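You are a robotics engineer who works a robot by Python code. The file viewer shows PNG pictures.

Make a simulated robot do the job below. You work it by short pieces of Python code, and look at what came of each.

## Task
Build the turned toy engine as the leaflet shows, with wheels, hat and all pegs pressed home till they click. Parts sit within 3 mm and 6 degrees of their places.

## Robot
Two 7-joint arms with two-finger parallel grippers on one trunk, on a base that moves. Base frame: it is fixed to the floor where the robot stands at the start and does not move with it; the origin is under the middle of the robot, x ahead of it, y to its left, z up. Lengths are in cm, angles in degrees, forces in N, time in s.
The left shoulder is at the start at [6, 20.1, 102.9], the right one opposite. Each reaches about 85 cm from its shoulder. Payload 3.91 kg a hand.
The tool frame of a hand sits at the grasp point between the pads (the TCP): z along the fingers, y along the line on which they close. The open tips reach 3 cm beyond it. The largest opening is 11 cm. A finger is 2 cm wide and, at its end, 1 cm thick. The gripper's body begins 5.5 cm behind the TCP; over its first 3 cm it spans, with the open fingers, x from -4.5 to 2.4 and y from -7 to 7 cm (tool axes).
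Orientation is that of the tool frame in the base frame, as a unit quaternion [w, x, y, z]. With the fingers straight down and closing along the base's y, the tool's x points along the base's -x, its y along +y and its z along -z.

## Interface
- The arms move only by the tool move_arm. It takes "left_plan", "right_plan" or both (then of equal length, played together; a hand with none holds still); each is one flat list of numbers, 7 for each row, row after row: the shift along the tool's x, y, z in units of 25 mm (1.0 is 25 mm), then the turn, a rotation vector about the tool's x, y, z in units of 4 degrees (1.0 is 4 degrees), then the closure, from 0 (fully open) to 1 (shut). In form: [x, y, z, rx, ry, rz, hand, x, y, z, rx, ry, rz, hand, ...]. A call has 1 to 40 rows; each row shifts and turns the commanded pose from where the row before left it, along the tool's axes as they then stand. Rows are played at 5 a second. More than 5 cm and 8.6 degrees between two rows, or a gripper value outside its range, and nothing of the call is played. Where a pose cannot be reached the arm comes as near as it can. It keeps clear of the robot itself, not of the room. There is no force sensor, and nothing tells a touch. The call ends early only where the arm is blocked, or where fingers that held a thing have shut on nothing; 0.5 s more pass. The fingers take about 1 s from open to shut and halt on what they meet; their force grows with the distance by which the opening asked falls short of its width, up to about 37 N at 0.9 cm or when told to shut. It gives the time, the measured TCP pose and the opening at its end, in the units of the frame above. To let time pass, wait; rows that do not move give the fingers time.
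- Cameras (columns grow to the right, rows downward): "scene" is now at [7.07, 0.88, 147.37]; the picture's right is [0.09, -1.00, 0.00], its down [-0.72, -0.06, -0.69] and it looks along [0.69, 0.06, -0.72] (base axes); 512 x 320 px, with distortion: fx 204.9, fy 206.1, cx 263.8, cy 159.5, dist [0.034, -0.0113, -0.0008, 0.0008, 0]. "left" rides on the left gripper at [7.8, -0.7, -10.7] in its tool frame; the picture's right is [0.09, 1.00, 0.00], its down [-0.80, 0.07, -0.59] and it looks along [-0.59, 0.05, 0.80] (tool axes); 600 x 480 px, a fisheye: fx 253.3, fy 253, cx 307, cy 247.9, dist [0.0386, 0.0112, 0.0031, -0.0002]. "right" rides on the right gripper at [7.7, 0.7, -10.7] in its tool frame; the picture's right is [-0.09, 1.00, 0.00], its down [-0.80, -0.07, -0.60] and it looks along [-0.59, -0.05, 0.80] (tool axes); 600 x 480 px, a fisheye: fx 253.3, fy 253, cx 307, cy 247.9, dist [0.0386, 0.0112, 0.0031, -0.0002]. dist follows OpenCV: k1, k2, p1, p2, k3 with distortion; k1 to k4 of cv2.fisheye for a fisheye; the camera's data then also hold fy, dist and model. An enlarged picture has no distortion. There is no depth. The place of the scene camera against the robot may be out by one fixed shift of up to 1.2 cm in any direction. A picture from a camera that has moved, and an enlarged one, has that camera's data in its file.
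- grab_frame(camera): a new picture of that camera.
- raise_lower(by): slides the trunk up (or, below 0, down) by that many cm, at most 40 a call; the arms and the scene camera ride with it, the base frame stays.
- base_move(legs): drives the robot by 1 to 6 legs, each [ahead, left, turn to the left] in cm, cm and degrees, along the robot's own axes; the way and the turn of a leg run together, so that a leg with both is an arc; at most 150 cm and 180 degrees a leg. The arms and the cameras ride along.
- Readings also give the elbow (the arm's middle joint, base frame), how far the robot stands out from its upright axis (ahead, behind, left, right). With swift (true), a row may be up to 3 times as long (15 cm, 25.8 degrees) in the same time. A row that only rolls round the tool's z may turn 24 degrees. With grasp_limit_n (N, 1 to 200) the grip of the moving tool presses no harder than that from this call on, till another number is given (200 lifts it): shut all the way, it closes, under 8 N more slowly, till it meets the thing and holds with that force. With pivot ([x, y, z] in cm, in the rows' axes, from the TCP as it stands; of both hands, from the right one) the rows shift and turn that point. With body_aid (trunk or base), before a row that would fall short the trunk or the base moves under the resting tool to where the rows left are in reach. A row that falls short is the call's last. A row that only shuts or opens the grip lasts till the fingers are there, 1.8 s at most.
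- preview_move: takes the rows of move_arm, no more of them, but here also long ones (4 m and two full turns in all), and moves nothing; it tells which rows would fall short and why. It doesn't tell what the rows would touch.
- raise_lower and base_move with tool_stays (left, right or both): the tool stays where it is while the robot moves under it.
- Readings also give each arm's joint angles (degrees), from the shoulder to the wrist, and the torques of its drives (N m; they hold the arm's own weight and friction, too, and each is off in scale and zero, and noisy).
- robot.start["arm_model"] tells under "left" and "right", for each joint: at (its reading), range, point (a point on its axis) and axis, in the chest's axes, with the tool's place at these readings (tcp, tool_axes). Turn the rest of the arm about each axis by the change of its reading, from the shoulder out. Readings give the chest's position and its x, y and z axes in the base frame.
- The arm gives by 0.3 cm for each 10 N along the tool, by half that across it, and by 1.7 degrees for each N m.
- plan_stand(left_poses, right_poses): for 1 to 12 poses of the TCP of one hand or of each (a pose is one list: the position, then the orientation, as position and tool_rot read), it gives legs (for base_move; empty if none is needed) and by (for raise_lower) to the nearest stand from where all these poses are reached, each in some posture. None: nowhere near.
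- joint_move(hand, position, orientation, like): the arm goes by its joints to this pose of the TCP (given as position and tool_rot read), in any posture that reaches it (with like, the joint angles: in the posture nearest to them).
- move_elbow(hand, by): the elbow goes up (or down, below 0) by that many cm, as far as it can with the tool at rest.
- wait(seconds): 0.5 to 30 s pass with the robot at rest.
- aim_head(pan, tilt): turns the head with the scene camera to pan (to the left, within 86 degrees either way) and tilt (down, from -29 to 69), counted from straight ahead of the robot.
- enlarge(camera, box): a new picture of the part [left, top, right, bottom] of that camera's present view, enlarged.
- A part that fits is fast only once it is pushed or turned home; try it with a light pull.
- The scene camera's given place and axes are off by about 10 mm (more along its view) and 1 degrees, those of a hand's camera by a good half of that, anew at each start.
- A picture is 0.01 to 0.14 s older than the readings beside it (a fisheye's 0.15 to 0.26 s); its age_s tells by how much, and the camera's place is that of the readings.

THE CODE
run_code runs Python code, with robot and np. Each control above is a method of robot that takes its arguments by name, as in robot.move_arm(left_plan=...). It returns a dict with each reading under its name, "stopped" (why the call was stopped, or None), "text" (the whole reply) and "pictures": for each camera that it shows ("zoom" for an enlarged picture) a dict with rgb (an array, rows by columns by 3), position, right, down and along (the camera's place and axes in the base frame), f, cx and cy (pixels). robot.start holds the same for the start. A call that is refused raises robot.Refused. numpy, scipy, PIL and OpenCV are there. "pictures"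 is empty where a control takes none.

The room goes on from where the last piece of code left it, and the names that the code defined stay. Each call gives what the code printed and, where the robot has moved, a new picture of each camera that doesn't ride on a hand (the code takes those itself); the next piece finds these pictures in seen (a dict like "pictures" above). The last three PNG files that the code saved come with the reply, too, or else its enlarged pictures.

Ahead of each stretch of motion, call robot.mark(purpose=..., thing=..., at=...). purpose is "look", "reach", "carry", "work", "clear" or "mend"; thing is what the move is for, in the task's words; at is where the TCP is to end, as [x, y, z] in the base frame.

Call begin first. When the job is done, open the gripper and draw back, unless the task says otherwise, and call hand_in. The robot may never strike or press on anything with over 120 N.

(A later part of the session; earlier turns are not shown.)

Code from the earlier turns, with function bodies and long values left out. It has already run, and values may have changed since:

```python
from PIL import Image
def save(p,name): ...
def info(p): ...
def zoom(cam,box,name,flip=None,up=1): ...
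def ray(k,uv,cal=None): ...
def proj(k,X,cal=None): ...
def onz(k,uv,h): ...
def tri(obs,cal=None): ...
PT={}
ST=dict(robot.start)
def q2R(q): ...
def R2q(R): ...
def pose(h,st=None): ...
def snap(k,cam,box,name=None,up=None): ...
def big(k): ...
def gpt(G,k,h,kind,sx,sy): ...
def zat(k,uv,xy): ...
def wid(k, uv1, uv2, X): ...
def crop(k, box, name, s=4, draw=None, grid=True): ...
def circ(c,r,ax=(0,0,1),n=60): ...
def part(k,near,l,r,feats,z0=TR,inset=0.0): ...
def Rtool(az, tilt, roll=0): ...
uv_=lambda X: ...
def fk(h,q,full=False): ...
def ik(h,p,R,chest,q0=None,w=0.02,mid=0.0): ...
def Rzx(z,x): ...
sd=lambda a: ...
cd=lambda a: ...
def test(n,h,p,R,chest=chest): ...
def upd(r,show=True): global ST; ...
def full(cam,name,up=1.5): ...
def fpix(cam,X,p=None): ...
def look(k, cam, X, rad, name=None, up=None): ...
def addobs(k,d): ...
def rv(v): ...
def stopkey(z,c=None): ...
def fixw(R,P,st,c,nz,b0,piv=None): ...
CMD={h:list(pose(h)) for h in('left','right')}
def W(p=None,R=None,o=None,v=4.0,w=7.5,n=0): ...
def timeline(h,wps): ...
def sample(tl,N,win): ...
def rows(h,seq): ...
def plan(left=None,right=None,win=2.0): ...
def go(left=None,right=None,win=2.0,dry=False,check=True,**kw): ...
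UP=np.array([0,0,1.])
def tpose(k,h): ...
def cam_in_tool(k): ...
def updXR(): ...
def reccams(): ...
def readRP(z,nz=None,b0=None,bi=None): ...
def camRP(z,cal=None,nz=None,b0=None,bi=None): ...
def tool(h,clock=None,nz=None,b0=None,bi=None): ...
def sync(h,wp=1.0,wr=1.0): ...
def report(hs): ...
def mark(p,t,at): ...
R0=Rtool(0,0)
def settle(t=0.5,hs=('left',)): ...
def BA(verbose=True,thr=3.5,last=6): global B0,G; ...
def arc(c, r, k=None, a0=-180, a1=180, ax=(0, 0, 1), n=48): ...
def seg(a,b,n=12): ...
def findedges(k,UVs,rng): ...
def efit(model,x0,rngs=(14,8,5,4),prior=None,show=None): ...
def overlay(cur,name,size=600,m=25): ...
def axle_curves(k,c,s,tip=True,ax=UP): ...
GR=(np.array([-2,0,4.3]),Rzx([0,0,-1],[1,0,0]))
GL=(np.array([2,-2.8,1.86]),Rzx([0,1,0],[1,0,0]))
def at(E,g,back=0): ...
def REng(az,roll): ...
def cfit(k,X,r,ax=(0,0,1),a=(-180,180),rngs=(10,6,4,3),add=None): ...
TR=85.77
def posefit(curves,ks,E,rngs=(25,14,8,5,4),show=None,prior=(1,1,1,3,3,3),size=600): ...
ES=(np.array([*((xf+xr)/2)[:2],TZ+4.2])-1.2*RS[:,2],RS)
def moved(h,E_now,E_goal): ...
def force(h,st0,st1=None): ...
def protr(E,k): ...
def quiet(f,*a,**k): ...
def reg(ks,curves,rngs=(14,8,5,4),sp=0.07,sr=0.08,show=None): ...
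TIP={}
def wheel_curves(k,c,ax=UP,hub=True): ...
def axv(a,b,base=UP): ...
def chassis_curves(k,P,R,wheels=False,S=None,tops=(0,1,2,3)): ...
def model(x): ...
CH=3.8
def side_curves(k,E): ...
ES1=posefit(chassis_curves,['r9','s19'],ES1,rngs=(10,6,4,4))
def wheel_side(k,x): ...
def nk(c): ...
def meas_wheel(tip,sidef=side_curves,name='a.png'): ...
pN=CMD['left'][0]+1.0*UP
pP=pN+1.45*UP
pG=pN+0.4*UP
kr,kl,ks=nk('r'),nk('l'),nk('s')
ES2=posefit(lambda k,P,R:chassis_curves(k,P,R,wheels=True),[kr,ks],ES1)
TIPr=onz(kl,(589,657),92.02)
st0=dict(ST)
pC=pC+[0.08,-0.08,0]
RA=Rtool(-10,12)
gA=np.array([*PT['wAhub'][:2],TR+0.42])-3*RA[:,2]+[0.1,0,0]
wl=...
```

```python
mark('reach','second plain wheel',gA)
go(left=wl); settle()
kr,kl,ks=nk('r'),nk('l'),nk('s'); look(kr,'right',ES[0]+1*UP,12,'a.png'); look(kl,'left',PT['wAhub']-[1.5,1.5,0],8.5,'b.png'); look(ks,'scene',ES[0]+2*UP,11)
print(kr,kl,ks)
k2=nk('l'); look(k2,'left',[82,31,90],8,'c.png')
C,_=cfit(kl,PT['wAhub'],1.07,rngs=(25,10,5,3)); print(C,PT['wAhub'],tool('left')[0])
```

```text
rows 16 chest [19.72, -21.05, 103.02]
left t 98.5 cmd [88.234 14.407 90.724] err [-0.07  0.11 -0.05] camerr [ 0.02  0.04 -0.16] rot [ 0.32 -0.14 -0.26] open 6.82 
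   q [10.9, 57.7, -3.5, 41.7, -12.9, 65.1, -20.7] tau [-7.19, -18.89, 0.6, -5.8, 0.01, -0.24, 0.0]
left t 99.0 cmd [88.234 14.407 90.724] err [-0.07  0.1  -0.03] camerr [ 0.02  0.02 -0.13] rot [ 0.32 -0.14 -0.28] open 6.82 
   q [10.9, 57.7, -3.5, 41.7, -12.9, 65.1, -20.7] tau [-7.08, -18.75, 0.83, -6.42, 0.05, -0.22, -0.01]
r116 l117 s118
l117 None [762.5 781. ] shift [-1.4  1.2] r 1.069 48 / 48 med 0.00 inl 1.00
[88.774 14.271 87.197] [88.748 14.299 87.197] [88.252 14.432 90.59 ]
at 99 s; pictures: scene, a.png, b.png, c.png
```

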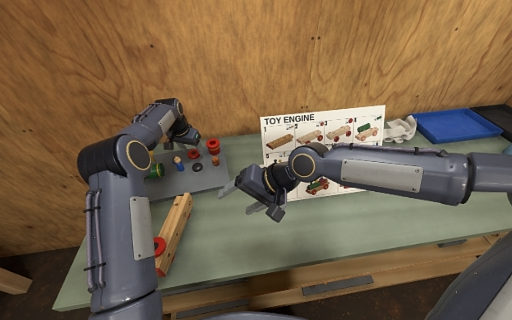

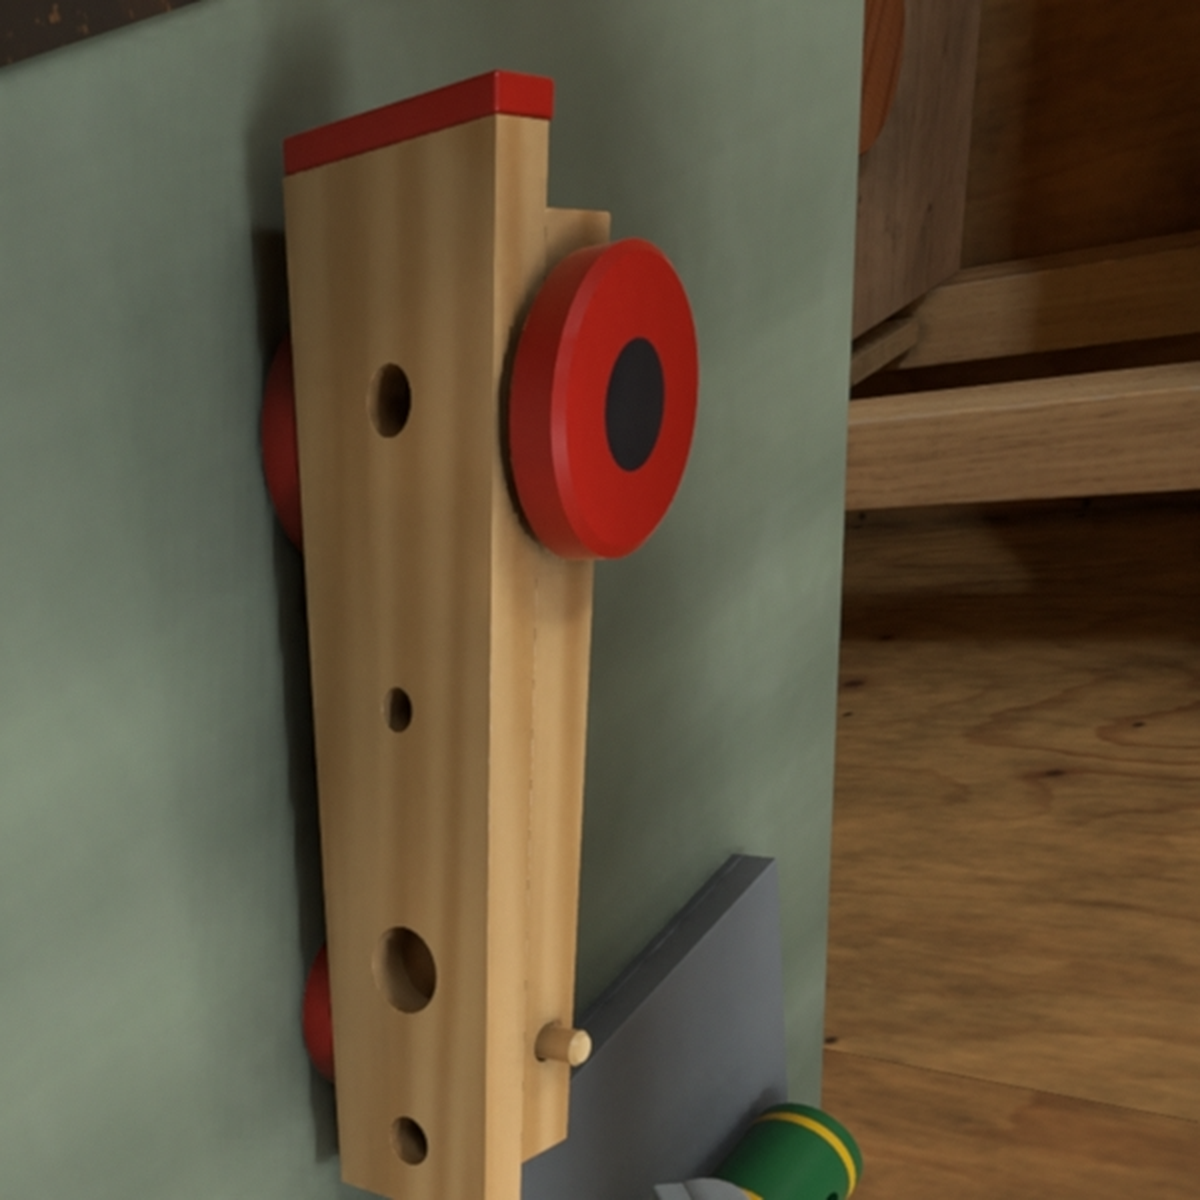

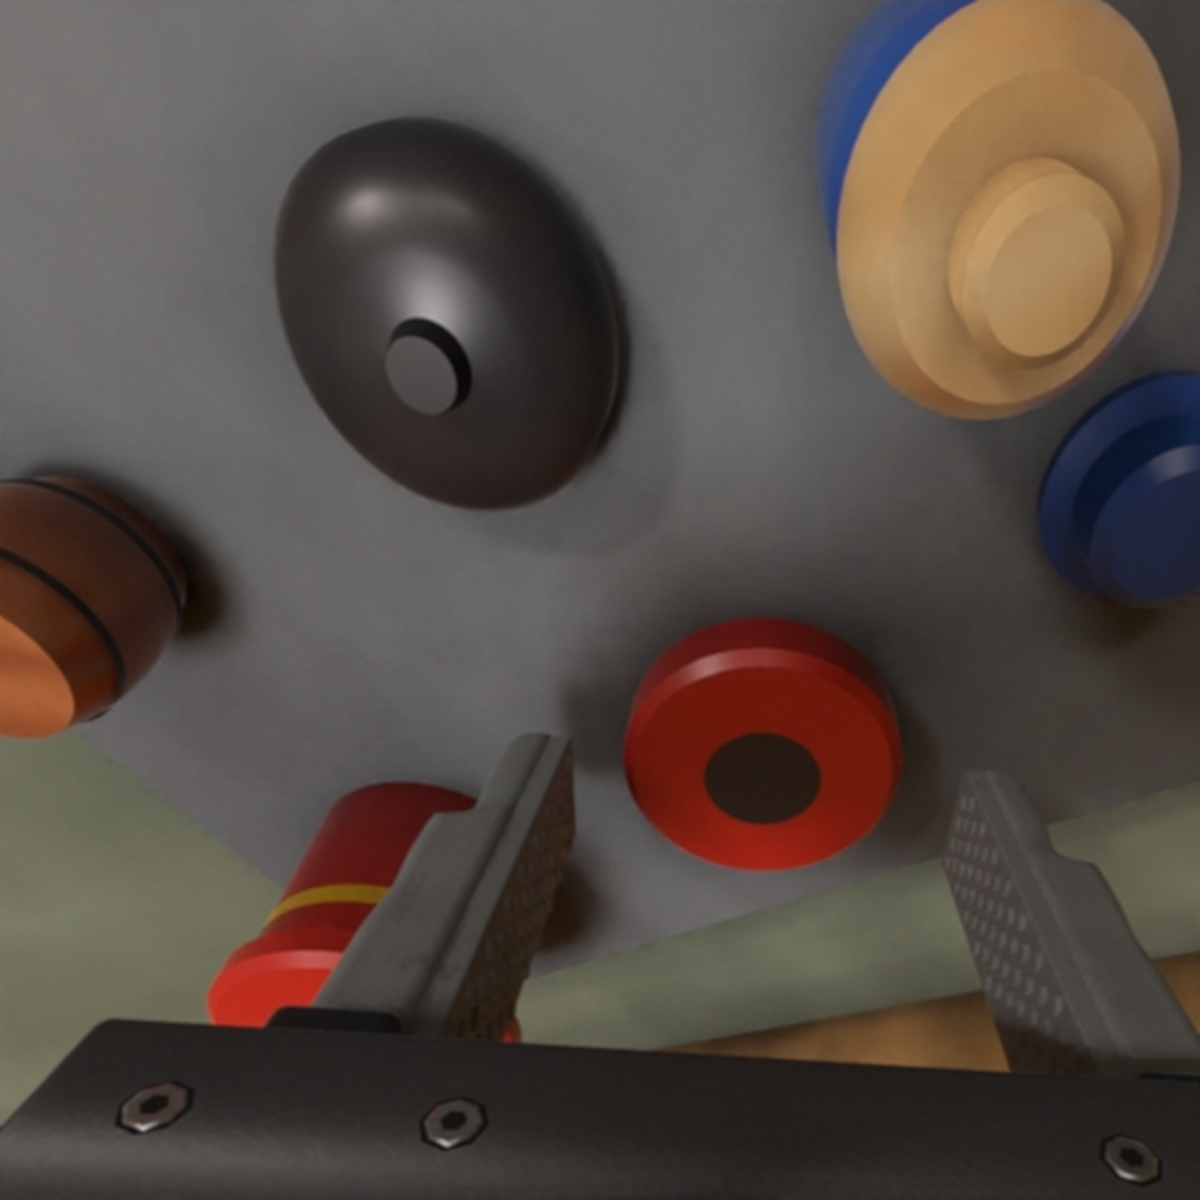

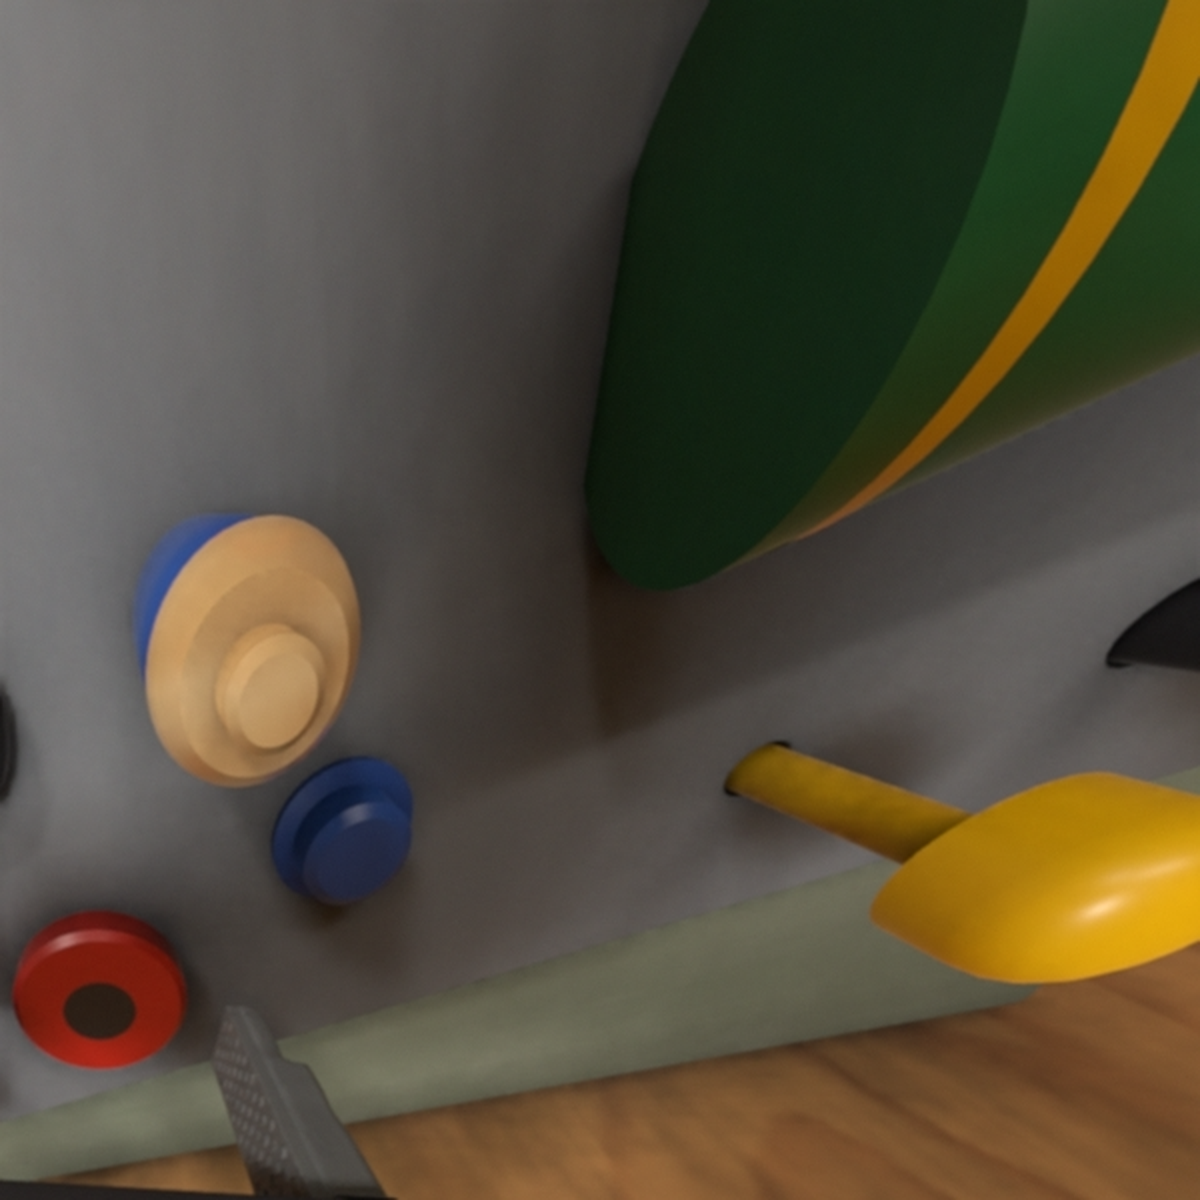

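```python
cfit('l117',PT['wAhub'],1.07,add='wAhub')
cfit('l117',onz('l117',(422,376),PT['knob'][2]),0.4,add='knob',rngs=(6,4,3))
cfit('l117',onz('l117',(1049,285),PT['drvtop'][2]),0.38,add='drvtop',rngs=(6,4,3))
addobs(k2,{'hattop':(356,860)})
BA(['knob','drvtop','hattop','wAhub','tray_tl','b_fn'],last=2)
ES1=posefit(lambda k,P,R:chassis_curves(k,P,R,wheels=True),['r116','s118'],ES2)
for k in('r116','s118'): reg(k,lambda k:chassis_curves(k,*ES1,wheels=True))
x=efit(lambda x:[(k,arc(x,0.335,k,n=30)) for k in('r116','s118')]+[(k,arc(x-0.14*UP,0.47,k,-110,110,n=30)) for k in('r116','s118')],ES1[0]+ES1[1]@[-6.82,-3.97,1.22],rngs=(5,3,3),prior=[0.1,0.1,0.005],show='b.png')
print((x-ES1[0])@ES1[1]); TIP['r']=x
mark('reach','second plain wheel',gA)
go(left=[W(gA+[0,-0.03,0.1],o=6.5,v=1.0)],win=1.2)
go(left=[W(o=0)],win=0.9)
kl=nk('l'); look(kl,'left',PT['wAhub'],5)
xw=efit(lambda x:wheel_curves(kl,x[:3],axv(x[3],x[4])),[*(PT['wAhub']-1.42*UP),0,0],rngs=(20,10,5,4),show='a.png')
p,R=tool('left'); hw=(xw[:3]-p)@R; print('in hand',hw)
```

```text
l117 wAhub [762.5 781. ] shift [-1.4  1.2] r 1.069 48 / 48 med 0.00 inl 1.00
l117 knob [421.9 376.2] shift [-0.1  0.2] r 0.411 48 / 48 med 0.16 inl 1.00
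l117 drvtop [1047.6  284.8] shift [-1.4 -0.2] r 0.385 44 / 48 med 0.02 inl 1.00
cost 83.1 n 668 params 263
scene [-0.08  -0.95   1.533  0.709  0.261  0.257] sd [0.075 0.092 0.092 0.058 0.045 0.044]
left [-0.083  0.24   0.66  -0.162  0.434  0.06 ] sd [0.009 0.038 0.045 0.055 0.039 0.035]
right [-0.222  0.168 -0.248 -0.236  0.227 -0.145] sd [0.01  0.039 0.046 0.061 0.046 0.042]
G [ 0.959  0.08   2.95   2.312 -6.429  2.526  4.603 -0.003] B0 [ 0.061 -0.016  0.009] BI {'left': array([-0.161, -0.101,  0.009,  0.06 ,  0.023, -0.047]), 'right': array([ 0.07 ,  0.055,  0.063, -0.005,  0.013,  0.   ])}
  big ('s6', 'left', 'tip', -1, 1) [-3.552  1.598]
  big ('r4', 'right', 'tip', 1, 1) [-4.072 -0.447]
('scene', 29.4) [ 0.005 -0.015  0.007 -0.002 -0.008  0.004] 
('left', 99.0) [-0.028  0.016  0.024  0.013 -0.002  0.005] [ 0.045 -0.039 -0.065]
b_fn [48.937  1.247 83.992] [0.066 0.059 0.079]
tray_tl [62.076 31.98  85.776] [0.072 0.071 0.083]
knob [81.752 10.818 87.772] [0.073 0.063 0.086]
drvtop [80.411 16.931 92.761] [0.073 0.064 0.086]
hattop [84.685 20.553 87.415] [0.093 0.07  0.11 ]
wAhub [88.729 14.3   87.22 ] [0.087 0.066 0.091]
fit [ 0.156 -0.016  0.079  0.065 -0.199 -0.081] sd [0.004 0.006 0.007 0.065 0.059 0.052] n 551 / 596 med 0.53 inl 0.84
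reg ['r116'] fit [-0.007  0.033 -0.03  -0.     0.001  0.006] sd [0.012 0.015 0.013 0.019 0.016 0.018] n 278 / 298 med 0.48 inl 0.90
reg ['s118'] fit [ 0.008 -0.003  0.003 -0.002 -0.063 -0.008] sd [0.021 0.015 0.017 0.013 0.019 0.016] n 270 / 298 med 0.48 inl 0.96
fit [61.723 10.263 92.147] sd [0.008 0.011 0.005] n 96 / 96 med 0.68 inl 1.00
[-6.778 -3.971  1.106]
rows 3 chest [19.72, -21.05, 103.02]
left t 100.0 cmd [88.234 14.377 89.224] err [0.08 0.07 0.11] camerr [ 0.09  0.02 -0.02] rot [ 0.19 -0.05 -0.24] open 6.52 
   q [11.3, 58.6, -3.6, 42.4, -12.9, 63.5, -20.6] tau [-7.29, -18.72, 0.38, -6.17, 0.04, -0.24, -0.03]
rows 1 chest [19.72, -21.05, 103.02]
left t 101.5 cmd [88.234 14.377 89.224] err [0.05 0.05 0.14] camerr [-0.04 -0.05  0.  ] rot [ 0.1   0.15 -0.18] open 5.06 
   q [11.3, 58.7, -3.6, 42.3, -12.9, 63.8, -20.7] tau [-6.75, -18.49, 0.63, -5.85, -0.03, -0.2, -0.03]
fit [88.656 14.241 85.87  -0.349  0.287] sd [0.012 0.007 0.012 0.208 0.156] n 104 / 104 med 0.58 inl 1.00
in hand [ 0.231 -0.013  3.381]
at 102 s; pictures: scene, b.png, a.png
```

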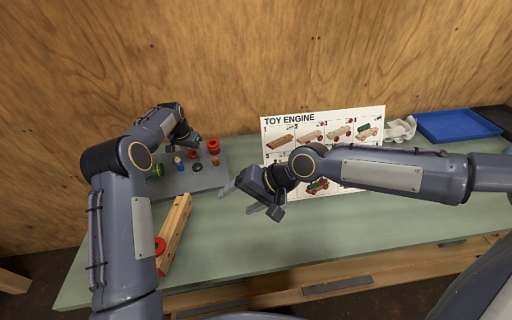

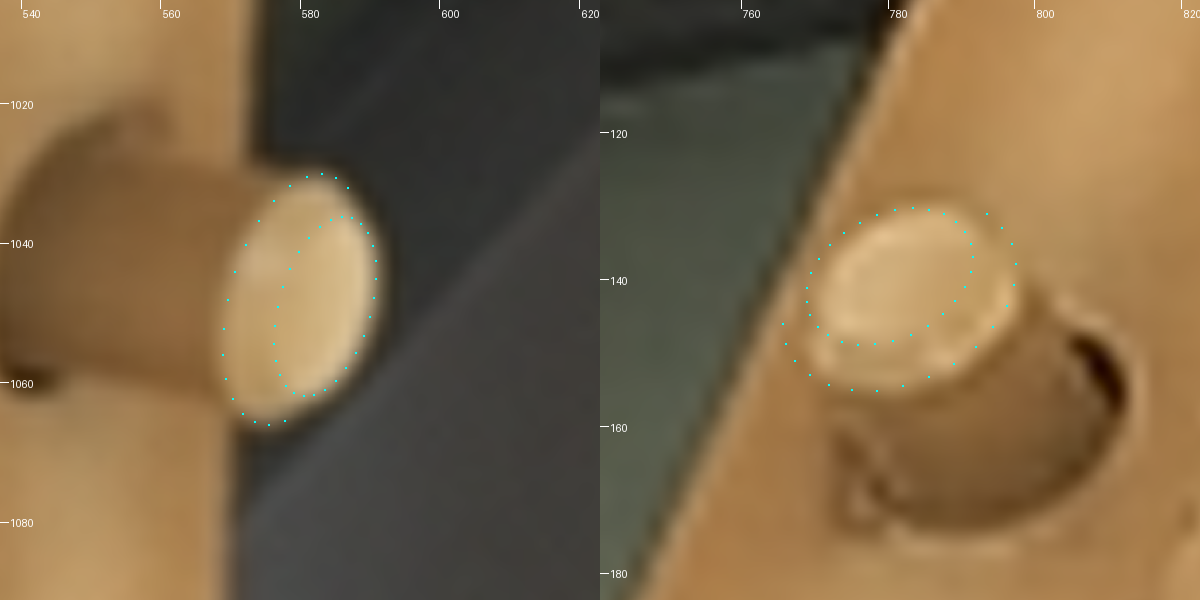

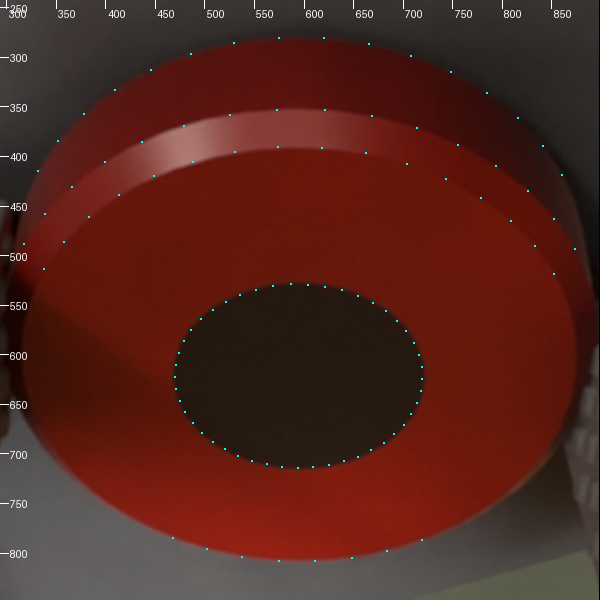

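```python
TIP['r']=ES1[0]+ES1[1]@[-6.79,-4.0,1.18]
RA2=Rtool(0,12); tgt=TIP['r']+0.45*UP-RA2@hw
mark('carry','second plain wheel',tgt-1.45*UP)
go(left=[W(gA+[-0.3,0,3],v=2),W([gA[0]-1.5,gA[1]-0.3,98.2],v=3),W([74,12,98.2]),W(tgt+2.0*UP,RA2),W(tgt,v=0.8)]); settle()
def rear_curves(k,E):
    P,R=E; T=lambda X:P+np.array(X,float)@R.T
    return [(k,T(seg(a,b,24))) for a,b in [([-2,-2.8,0],[2.5,-2.8,0]),([-2,-2.8,CH],[2.5,-2.8,CH])]]
def meas_wheel(tip,sidef,name='a.png'):
    kr,kl=nk('r'),nk('l')
    look(kr,'right',ES[0]+[3,0,1],12); look(kl,'left',tip+[-1.5,0,0],6)
    quiet(reg,kr,lambda k:chassis_curves(k,*ES1,wheels=True)); reg(kl,lambda k:sidef(k,ES1),rngs=(20,10,5,4))
    x0=tool('left')[0]+tool('left')[1]@hw
    xl=efit(lambda x:wheel_curves(kl,x),x0)
    x2=efit(lambda x:wheel_side(kr,np.array([x[0],xl[1],x[1]])),xl[[0,2]]); xa=np.array([x2[0],xl[1],x2[1]])
    overlay(wheel_curves(kl,xl)+sidef(kl,ES1)+wheel_side(kr,xa),name)
    print('need',tip-xa); return tip-xa
d=meas_wheel(TIP['r'],rear_curves)
```

```text
rows 15 chest [19.55, -21.06, 102.9]
left t 104.8 cmd [61.257 10.202 95.981] err [-0.15 -0.02 -0.13] camerr [-0.02  0.1  -0.04] rot [ 0.1   0.05 -0.1 ] open 5.06 
   q [1.6, 9.7, -10.3, 113.9, -22.7, 42.3, 1.2] tau [-2.66, -7.04, 1.12, -5.02, -0.16, -0.29, -0.02]
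left t 105.3 cmd [61.257 10.202 95.981] err [-0.14 -0.03 -0.12] camerr [-0.01  0.08 -0.05] rot [ 0.1   0.06 -0.11] open 5.06 
   q [1.6, 9.7, -10.3, 113.9, -22.7, 42.3, 1.2] tau [-2.85, -7.13, 1.4, -5.37, -0.06, -0.22, -0.04]
reg ['l122'] fit [-0.    -0.068 -0.028 -0.001  0.001 -0.001] sd [0.018 0.006 0.014 0.02  0.02  0.02 ] n 26 / 48 med 0.05 inl 1.00
fit [61.754 10.219 92.502] sd [0.01  0.003 0.013] n 103 / 104 med 0.53 inl 0.99
fit [61.699 92.463] sd [0.01  0.015] n 35 / 40 med 1.01 inl 0.89
need [ 0.035 -0.029 -0.288]
at 105 s; pictures: scene, a.png
```

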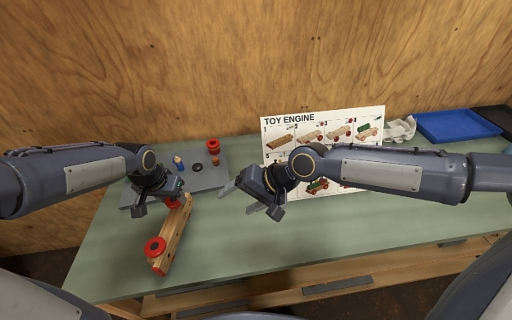

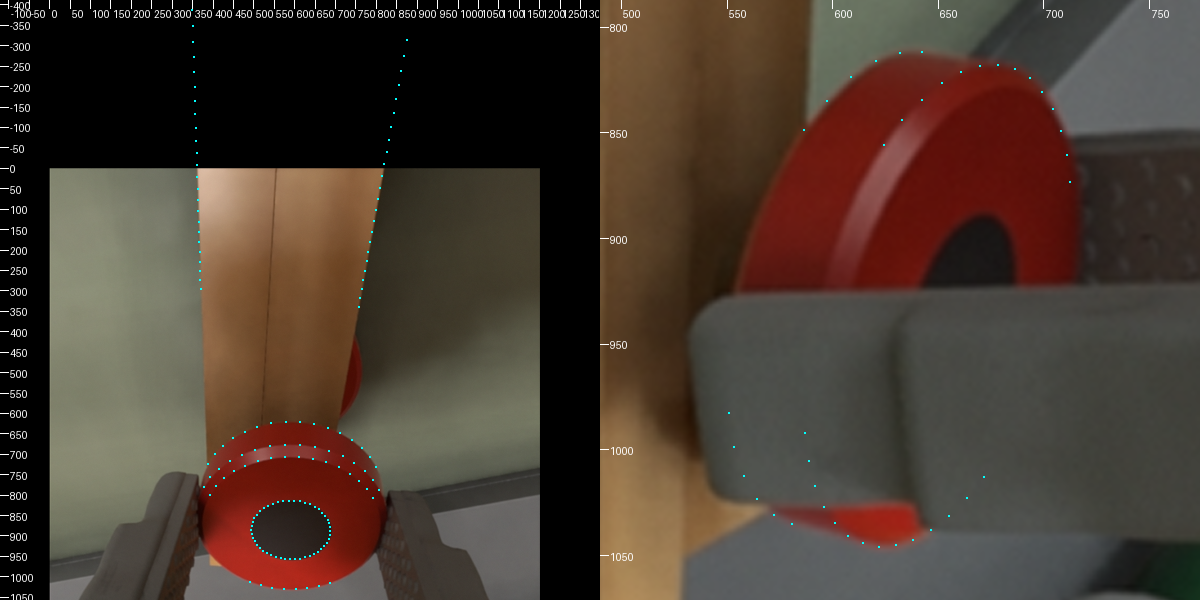

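```python
st0=dict(ST); pT=CMD['left'][0]+[0.02,-0.03,-0.29]
mark('work','second plain wheel',pT-1.0*UP)
go(left=[W(pT-1.1*UP,v=0.35)],win=1); print(force('left',st0))
e=(tool('left')[0]+pose('left')[0])/2-CMD['left'][0]
assert e[2]<0.3
go(left=[W(o=6.2)],win=0.9)
pP=np.array([TIP['r'][0]+0.08,TIP['r'][1],TIP['r'][2]+0.4+2.97])
mark('work','press the second plain wheel home',pP)
go(left=[W(CMD['left'][0]+1.7*UP,v=1.5),W(pP+0.6*UP,R0,w=6)],win=1)
go(left=[W(o=1.3)],win=0.9); st0=dict(ST)
go(left=[W(pP,v=0.6),W(pP-2.1*UP,v=0.35)],win=1); settle(); print(force('left',st0))
kr=nk('r'); look(kr,'right',ES[0]+[2,0,1],12,'a.png'); reg(kr,lambda k:chassis_curves(k,*ES1,wheels=True))
x=efit(lambda x:wheel_side(kr,np.array([x[0],10.2,x[1]])),[61.73,91.15])
x=efit(lambda x:wheel_side(kr,np.array([x[0],10.3,x[1]])),[48.2,91.15])
```

```text
rows 5 chest [19.54, -21.07, 102.9]
left t 106.6 cmd [61.277 10.172 94.591] err [-0.07  0.04  0.03] camerr [-0.06  0.02 -0.05] rot [ 0.09  0.07 -0.34] open 5.06 
   q [2.2, 11.2, -10.7, 114.7, -22.9, 39.9, 1.3] tau [-2.52, -7.55, 0.68, -4.59, -0.16, -0.27, -0.08]
[ 0.3  0.9 -2. ]
rows 1 chest [19.55, -21.06, 102.9]
left t 107.3 cmd [61.277 10.172 94.591] err [-0.1   0.01 -0.02] camerr [-0.09 -0.   -0.11] rot [ 0.08  0.13 -0.35] open 6.19 
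   q [2.2, 11.2, -10.7, 114.7, -22.9, 39.9, 1.4] tau [-2.59, -8.09, 1.2, -4.95, 0.07, -0.17, -0.11]
rows 5 chest [19.58, -21.06, 102.9]
left t 108.7 cmd [61.814 10.189 96.146] err [ 0.02  0.01 -0.12] camerr [-0.09 -0.11 -0.05] rot [-0.18 -0.04 -0.23] open 6.19 
   q [1.1, 16.3, -9.7, 104.1, -20.1, 57.7, 0.2] tau [-3.18, -9.41, 1.07, -4.82, -0.03, -0.04, -0.06]
rows 1 chest [19.56, -21.07, 102.9]
left t 109.6 cmd [61.814 10.189 96.146] err [-0.    0.05 -0.07] camerr [-0.15 -0.09 -0.01] rot [ 0.24  0.22 -0.15] open 1.33 
   q [0.8, 16.4, -9.8, 104.0, -20.5, 57.9, 0.6] tau [-3.3, -8.71, 1.1, -5.28, -0.06, -0.03, -0.03]
rows 8 chest [19.44, -21.16, 103.06]
left t 111.4 cmd [61.814 10.189 93.446] err [-0.03  0.03  2.07] camerr [-0.1  -0.09  2.02] rot [ 0.24 -0.21 -0.22] open 1.33 
   q [1.4, 17.4, -10.0, 104.1, -20.5, 56.5, 0.4] tau [0.45, 7.57, -0.81, 4.86, 0.73, -1.53, -0.01]
left t 111.9 cmd [61.814 10.189 93.446] err [-0.02  0.02  2.07] camerr [-0.1  -0.1   2.02] rot [ 0.25 -0.2  -0.22] open 1.33 
   q [1.4, 17.4, -10.0, 104.1, -20.5, 56.5, 0.4] tau [0.12, 6.65, -0.68, 4.98, 0.72, -1.45, -0.05]
[  6.7  -4.4 -46.9]
reg ['r123'] fit [-0.     0.03   0.02   0.008 -0.113  0.118] sd [0.017 0.015 0.014 0.024 0.024 0.024] n 280 / 298 med 0.48 inl 0.88
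fit [61.7   91.156] sd [0.011 0.01 ] n 40 / 40 med 0.61 inl 0.93
fit [48.132 91.171] sd [0.006 0.007] n 40 / 40 med 0.50 inl 0.97
at 112 s; pictures: scene, a.png
```

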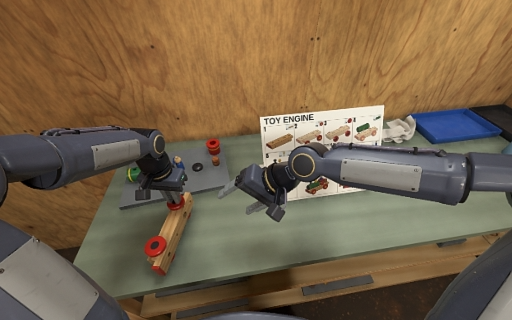

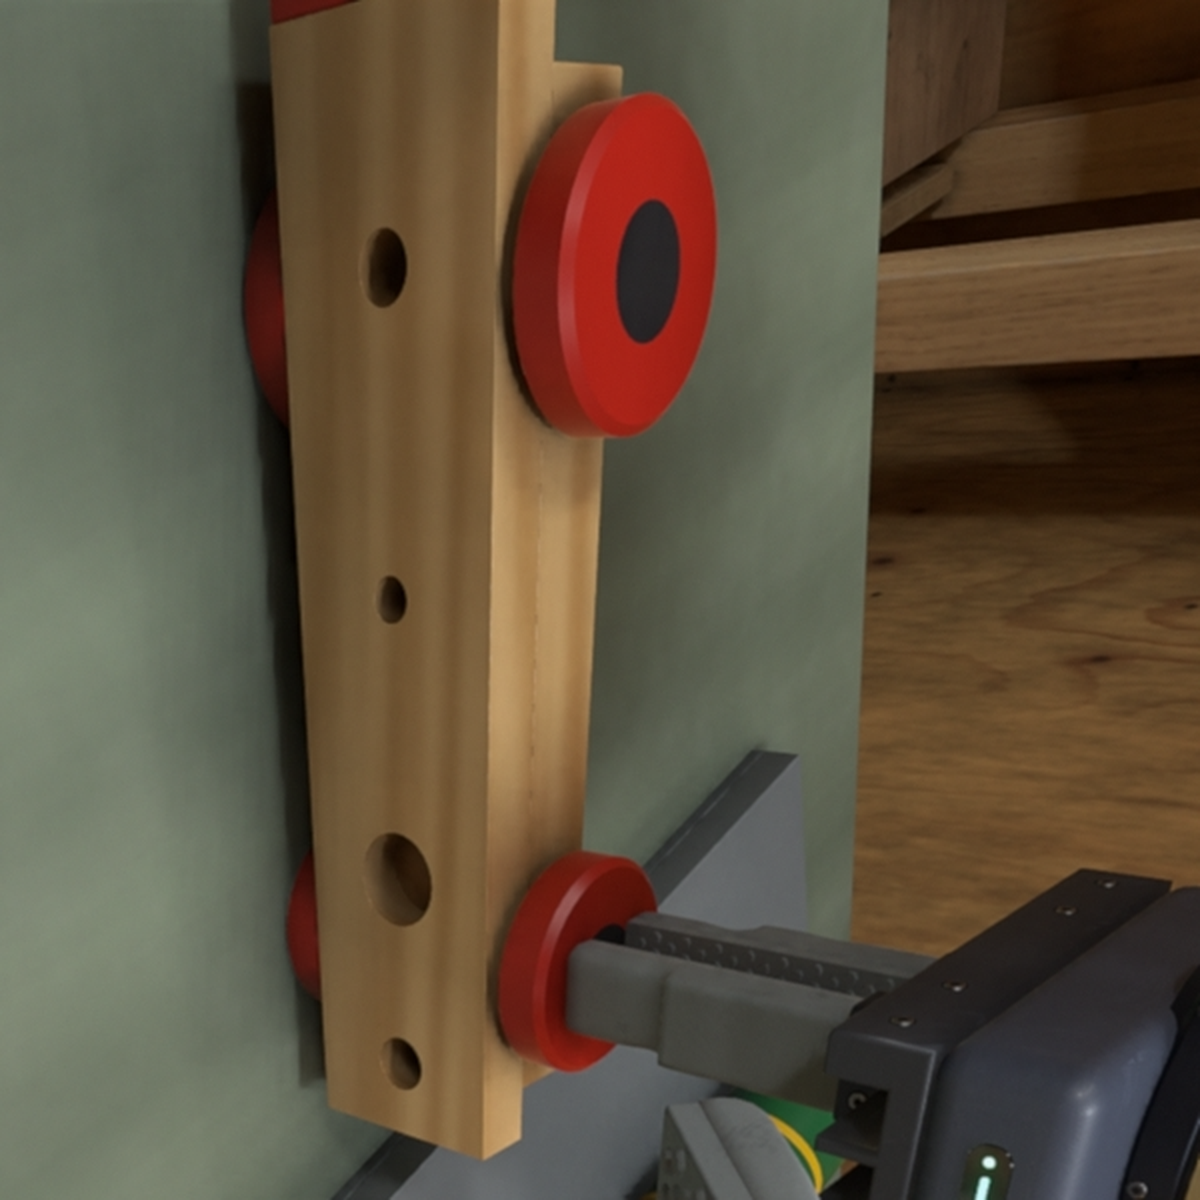

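```python
GL=(np.array([1.9,-2.8,1.9]),GL[1]); GR=(np.array([-1.9,0,4.3]),GR[1])
azS=np.degrees(np.arctan2(ES1[1][1,0],ES1[1][0,0])); ESn=(ES1[0],REng(azS,90)); pg,Rg=at(ESn,GL); pg=pg+[0.08,0,0]
mark('reach','chassis',pg)
go(left=[W(pP+0.3*UP,v=1),W(pP+1.0*UP,v=1.5),W([pg[0],pg[1],pP[2]+1.0],Rg,6.2,v=2.5),W(pg,v=1.8)])
go(left=[W(o=0)],win=0.9)
mark('carry','chassis',pg+0.8*UP)
go(left=[W(pg+0.85*UP,v=0.4)],win=1); settle()
kr=nk('r'); look(kr,'right',ES[0]+[1,0,1],12.5,'a.png'); ks=nk('s'); look(ks,'scene',ES[0]+2*UP,11,'b.png')
E=posefit(lambda k,P,R:chassis_curves(k,P,R,wheels=True),[kr,ks],(ES1[0]+0.7*UP,ES1[1]))
reg(kr,lambda k:chassis_curves(k,*E,wheels=True))
for s in(6.8,-6.8):
    c=E[0]+E[1]@[s,-2.9,1.2]; x=quiet(efit,lambda x:wheel_side(kr,np.array([x[0],c[1],x[1]])),c[[0,2]],rngs=(8,5,3)); print(s,'gap',x[1]-c[2]+0.1)
kl=nk('l'); look(kl,'left',E[0]+E[1]@[5,0,1],6,'c.png')
```

```text
rows 12 chest [19.68, -20.92, 102.9]
left t 114.8 cmd [53.125  9.545 90.97 ] err [-0.02 -0.07  0.02] camerr [-0.02 -0.06 -0.05] rot [0.13 0.39 0.12] open 6.24 
   q [2.7, 10.1, -12.5, 124.2, -25.6, 43.8, 3.5] tau [-2.26, -6.62, 0.95, -4.5, -0.03, -0.05, 0.0]
rows 1 chest [19.68, -20.93, 102.9]
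left t 116.2 cmd [53.125  9.545 90.97 ] err [-0.07 -0.06  0.07] camerr [-0.09 -0.04  0.08] rot [ 0.08  0.13 -0.09] open 3.79 
   q [2.8, 9.8, -12.5, 124.3, -25.6, 43.7, 3.1] tau [-2.29, -6.23, 0.88, -3.94, -0.08, 0.02, -0.09]
rows 4 chest [19.7, -20.91, 102.9]
left t 117.2 cmd [53.125  9.545 91.82 ] err [-0.06 -0.03 -0.21] camerr [-0.07  0.   -0.26] rot [ 0.1   0.35 -0.05] open 3.79 
   q [2.4, 9.0, -12.2, 123.8, -25.3, 45.4, 3.1] tau [-3.3, -7.39, 1.22, -5.32, -0.05, 0.02, -0.02]
left t 117.7 cmd [53.125  9.545 91.82 ] err [-0.04 -0.03 -0.21] camerr [-0.05 -0.   -0.26] rot [ 0.08  0.31 -0.05] open 3.79 
   q [2.4, 9.0, -12.2, 123.8, -25.3, 45.3, 3.1] tau [-2.97, -7.29, 1.11, -4.87, -0.05, -0.07, -0.04]
fit [ 0.085 -0.03  -0.095 -0.102  0.278 -0.165] sd [0.003 0.005 0.007 0.071 0.045 0.037] n 512 / 596 med 0.51 inl 0.89
reg ['r124'] fit [-0.002 -0.001 -0.007 -0.004 -0.008  0.019] sd [0.015 0.011 0.011 0.017 0.018 0.024] n 257 / 298 med 0.50 inl 0.91
6.8 gap -0.02999503505449183
-6.8 gap -0.03622331809008869
at 118 s; pictures: scene, a.png, b.png, c.png
```

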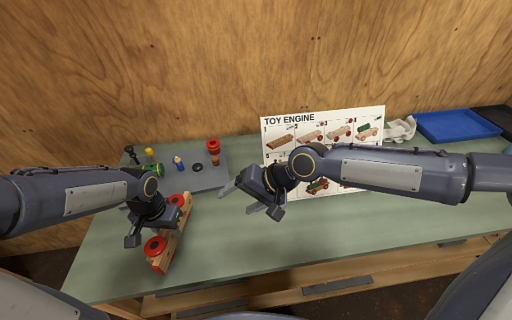

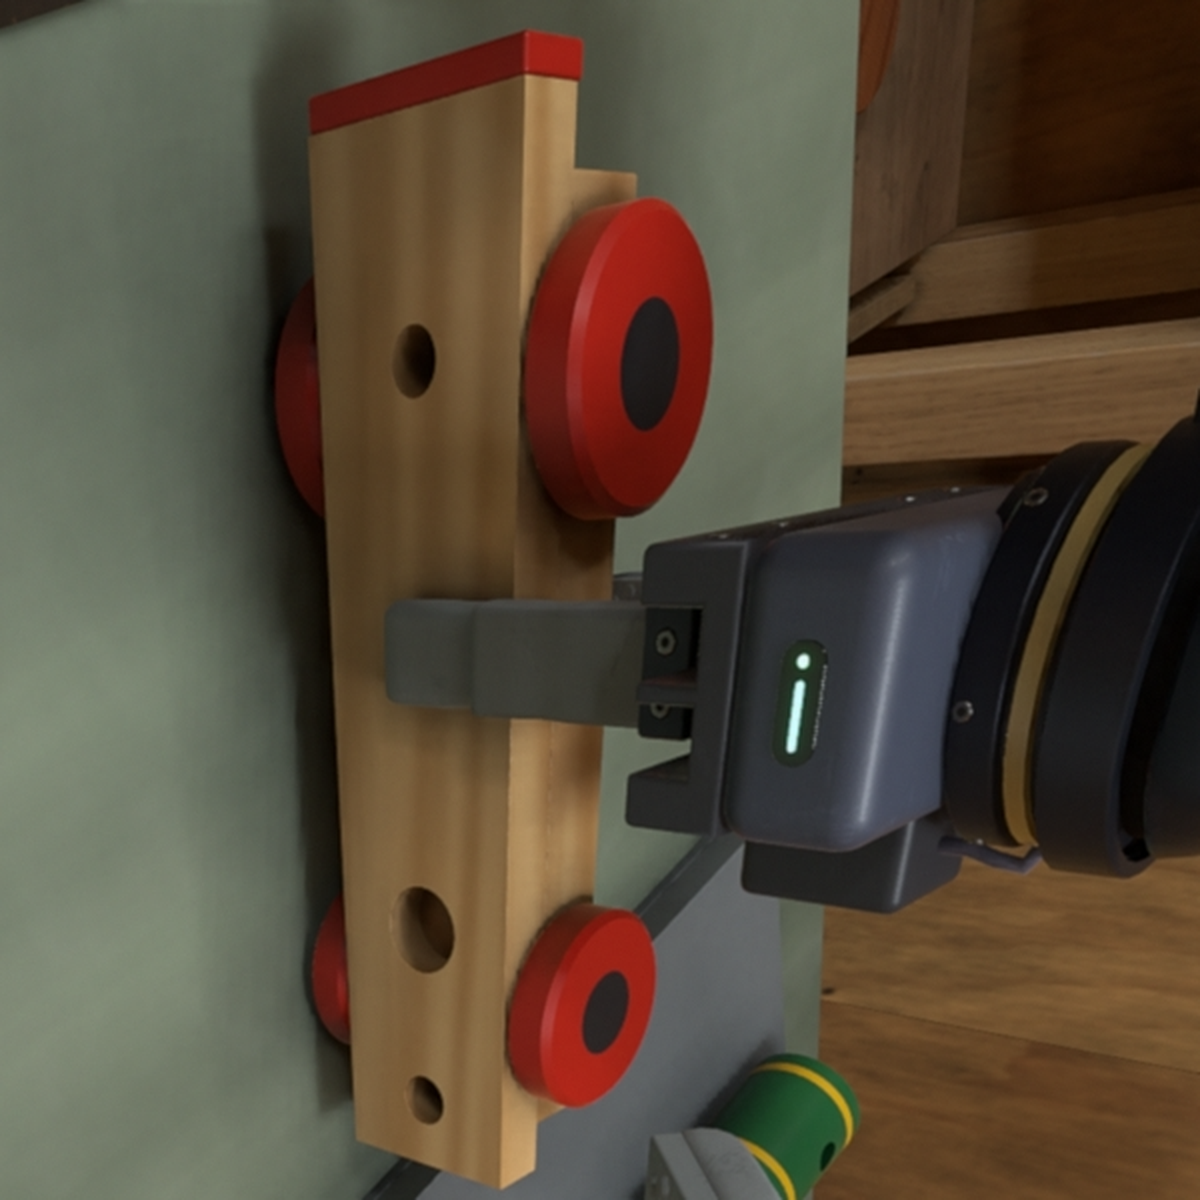

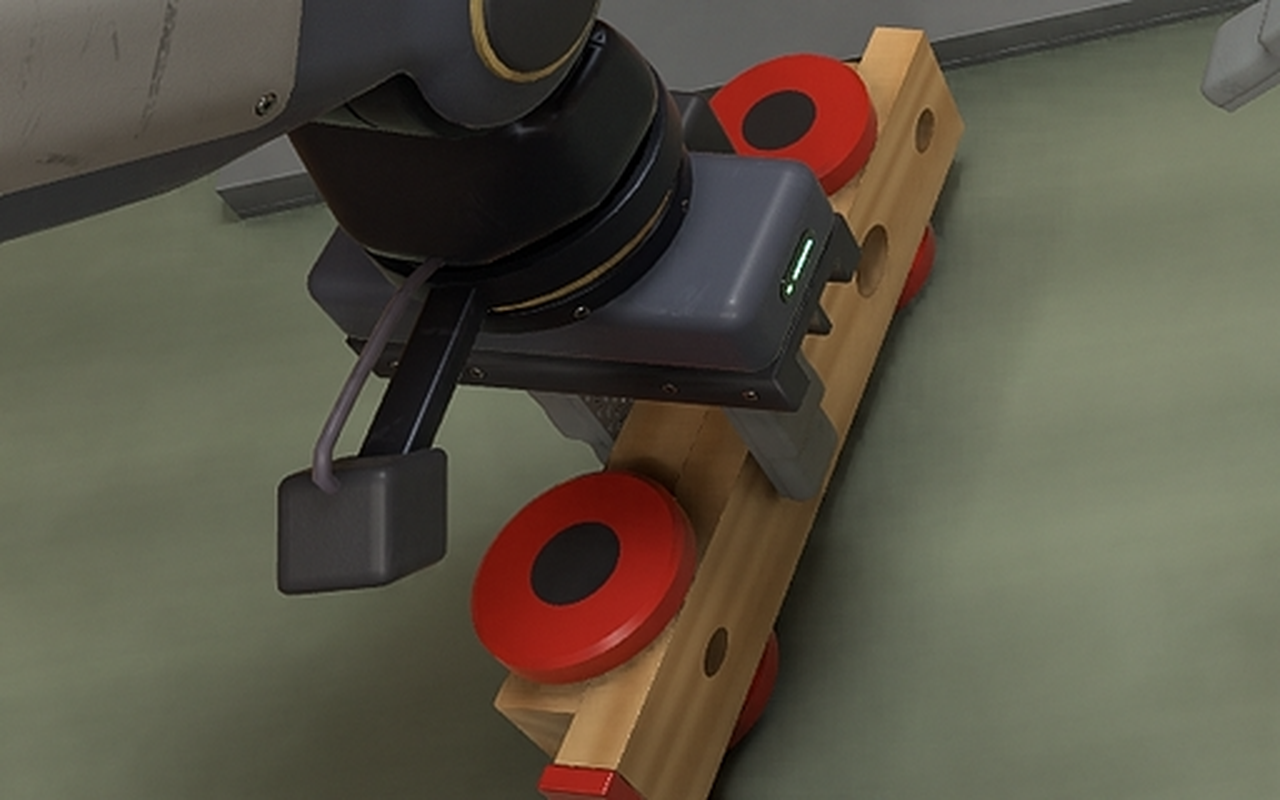

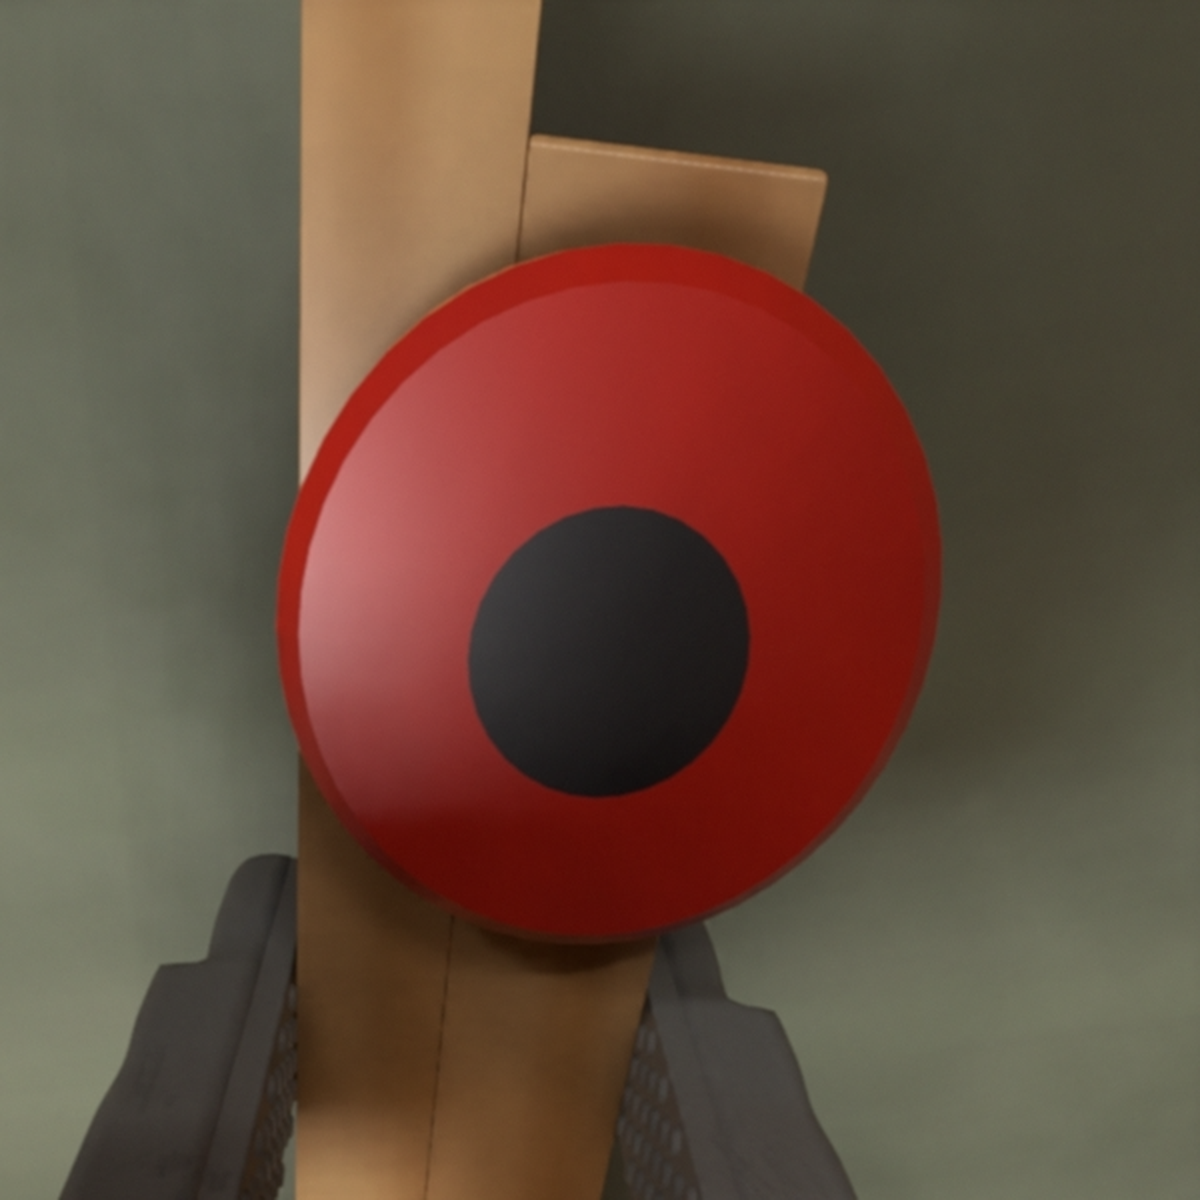

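```python
def low(k,E,s,g0):
    c=E[0]+E[1]@[s,4.2,1.2]; m=lambda x:[(k,arc(c+[x[1],0,0.2-x[0]],2.6,k,-45,45,n=80)),(k,arc(c+[x[1],0,1.2-x[0]],2.6,k,-12,12,n=80))][:1]
    x=quiet(efit,m,[g0,0],rngs=(10,5,3)); print(k,s,'gap below',x); return m(x)
cur=[]
for s in(6.8,-6.8):
    cur+=low('r124',E,s,0.3); cur+=low('r116',ES1,s,0.0)
overlay(cur,'a.png',900)
```

```text
r124 6.8 gap below [ 0.252 -0.026]
r116 6.8 gap below [ 0.112 -0.126]
r124 -6.8 gap below [0.444 0.296]
r116 -6.8 gap below [0.051 0.054]
at 118 s; pictures: a.png
```

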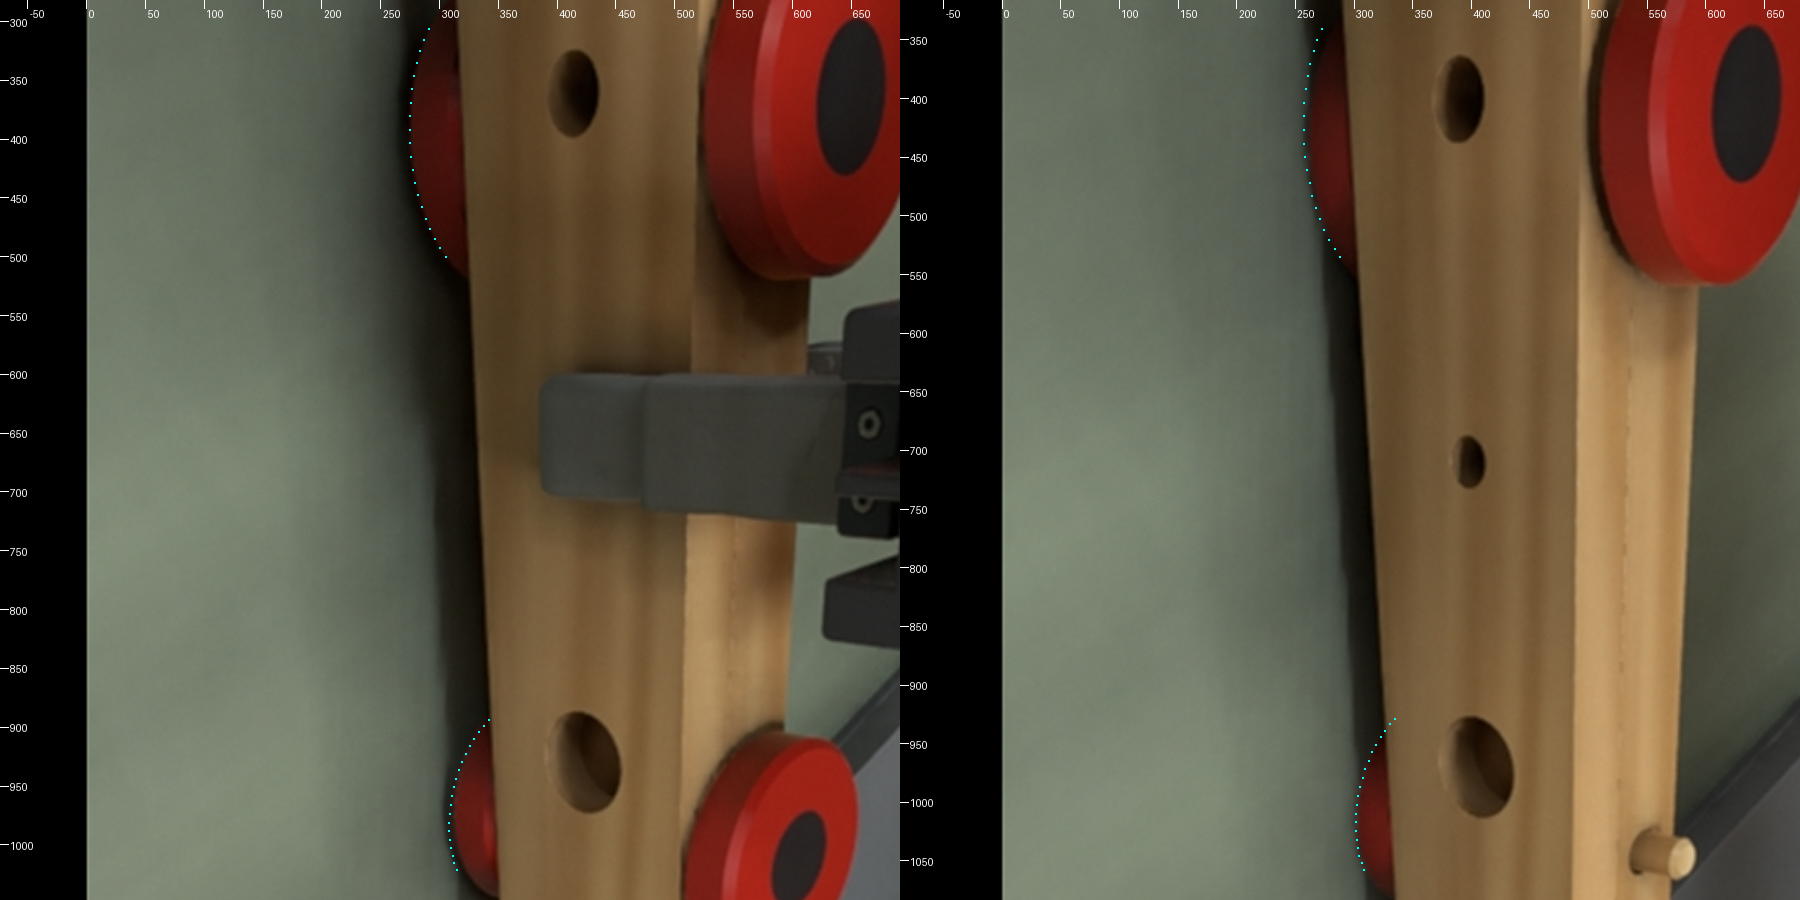

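```python
go(left=[W(pg+1.4*UP,v=0.5)],win=0.9); settle()
kr=nk('r'); look(kr,'right',ES[0]+[1,0,1],12.5)
a=crop('r124',(230,230,480,1130),None,1.3); b=crop(kr,(230,230,480,1130),None,1.3); im=Image.new('RGB',(2*a.width,a.height)); im.paste(a,(0,0)); im.paste(b,(a.width,0)); im.save('a.png')
k2=nk('r'); look(k2,'right',[61.7,9,86],5,'b.png')
```

```text
rows 2 chest [19.71, -20.9, 102.9]
left t 118.7 cmd [53.125  9.545 92.37 ] err [0.02 0.03 0.06] camerr [-0.02 -0.   -0.02] rot [ 0.07 -0.04 -0.02] open 3.79 
   q [2.1, 7.7, -11.9, 123.3, -25.0, 46.9, 2.8] tau [-2.42, -6.49, 0.9, -4.9, -0.13, 0.0, -0.07]
left t 119.3 cmd [53.125  9.545 92.37 ] err [-0.01  0.06  0.08] camerr [-0.06  0.02  0.02] rot [ 0.08 -0.04 -0.02] open 3.79 
   q [2.2, 7.6, -12.0, 123.4, -25.1, 46.8, 2.7] tau [-2.74, -7.21, 1.23, -5.37, -0.08, -0.02, -0.05]
at 119 s; pictures: scene, a.png, b.png
```

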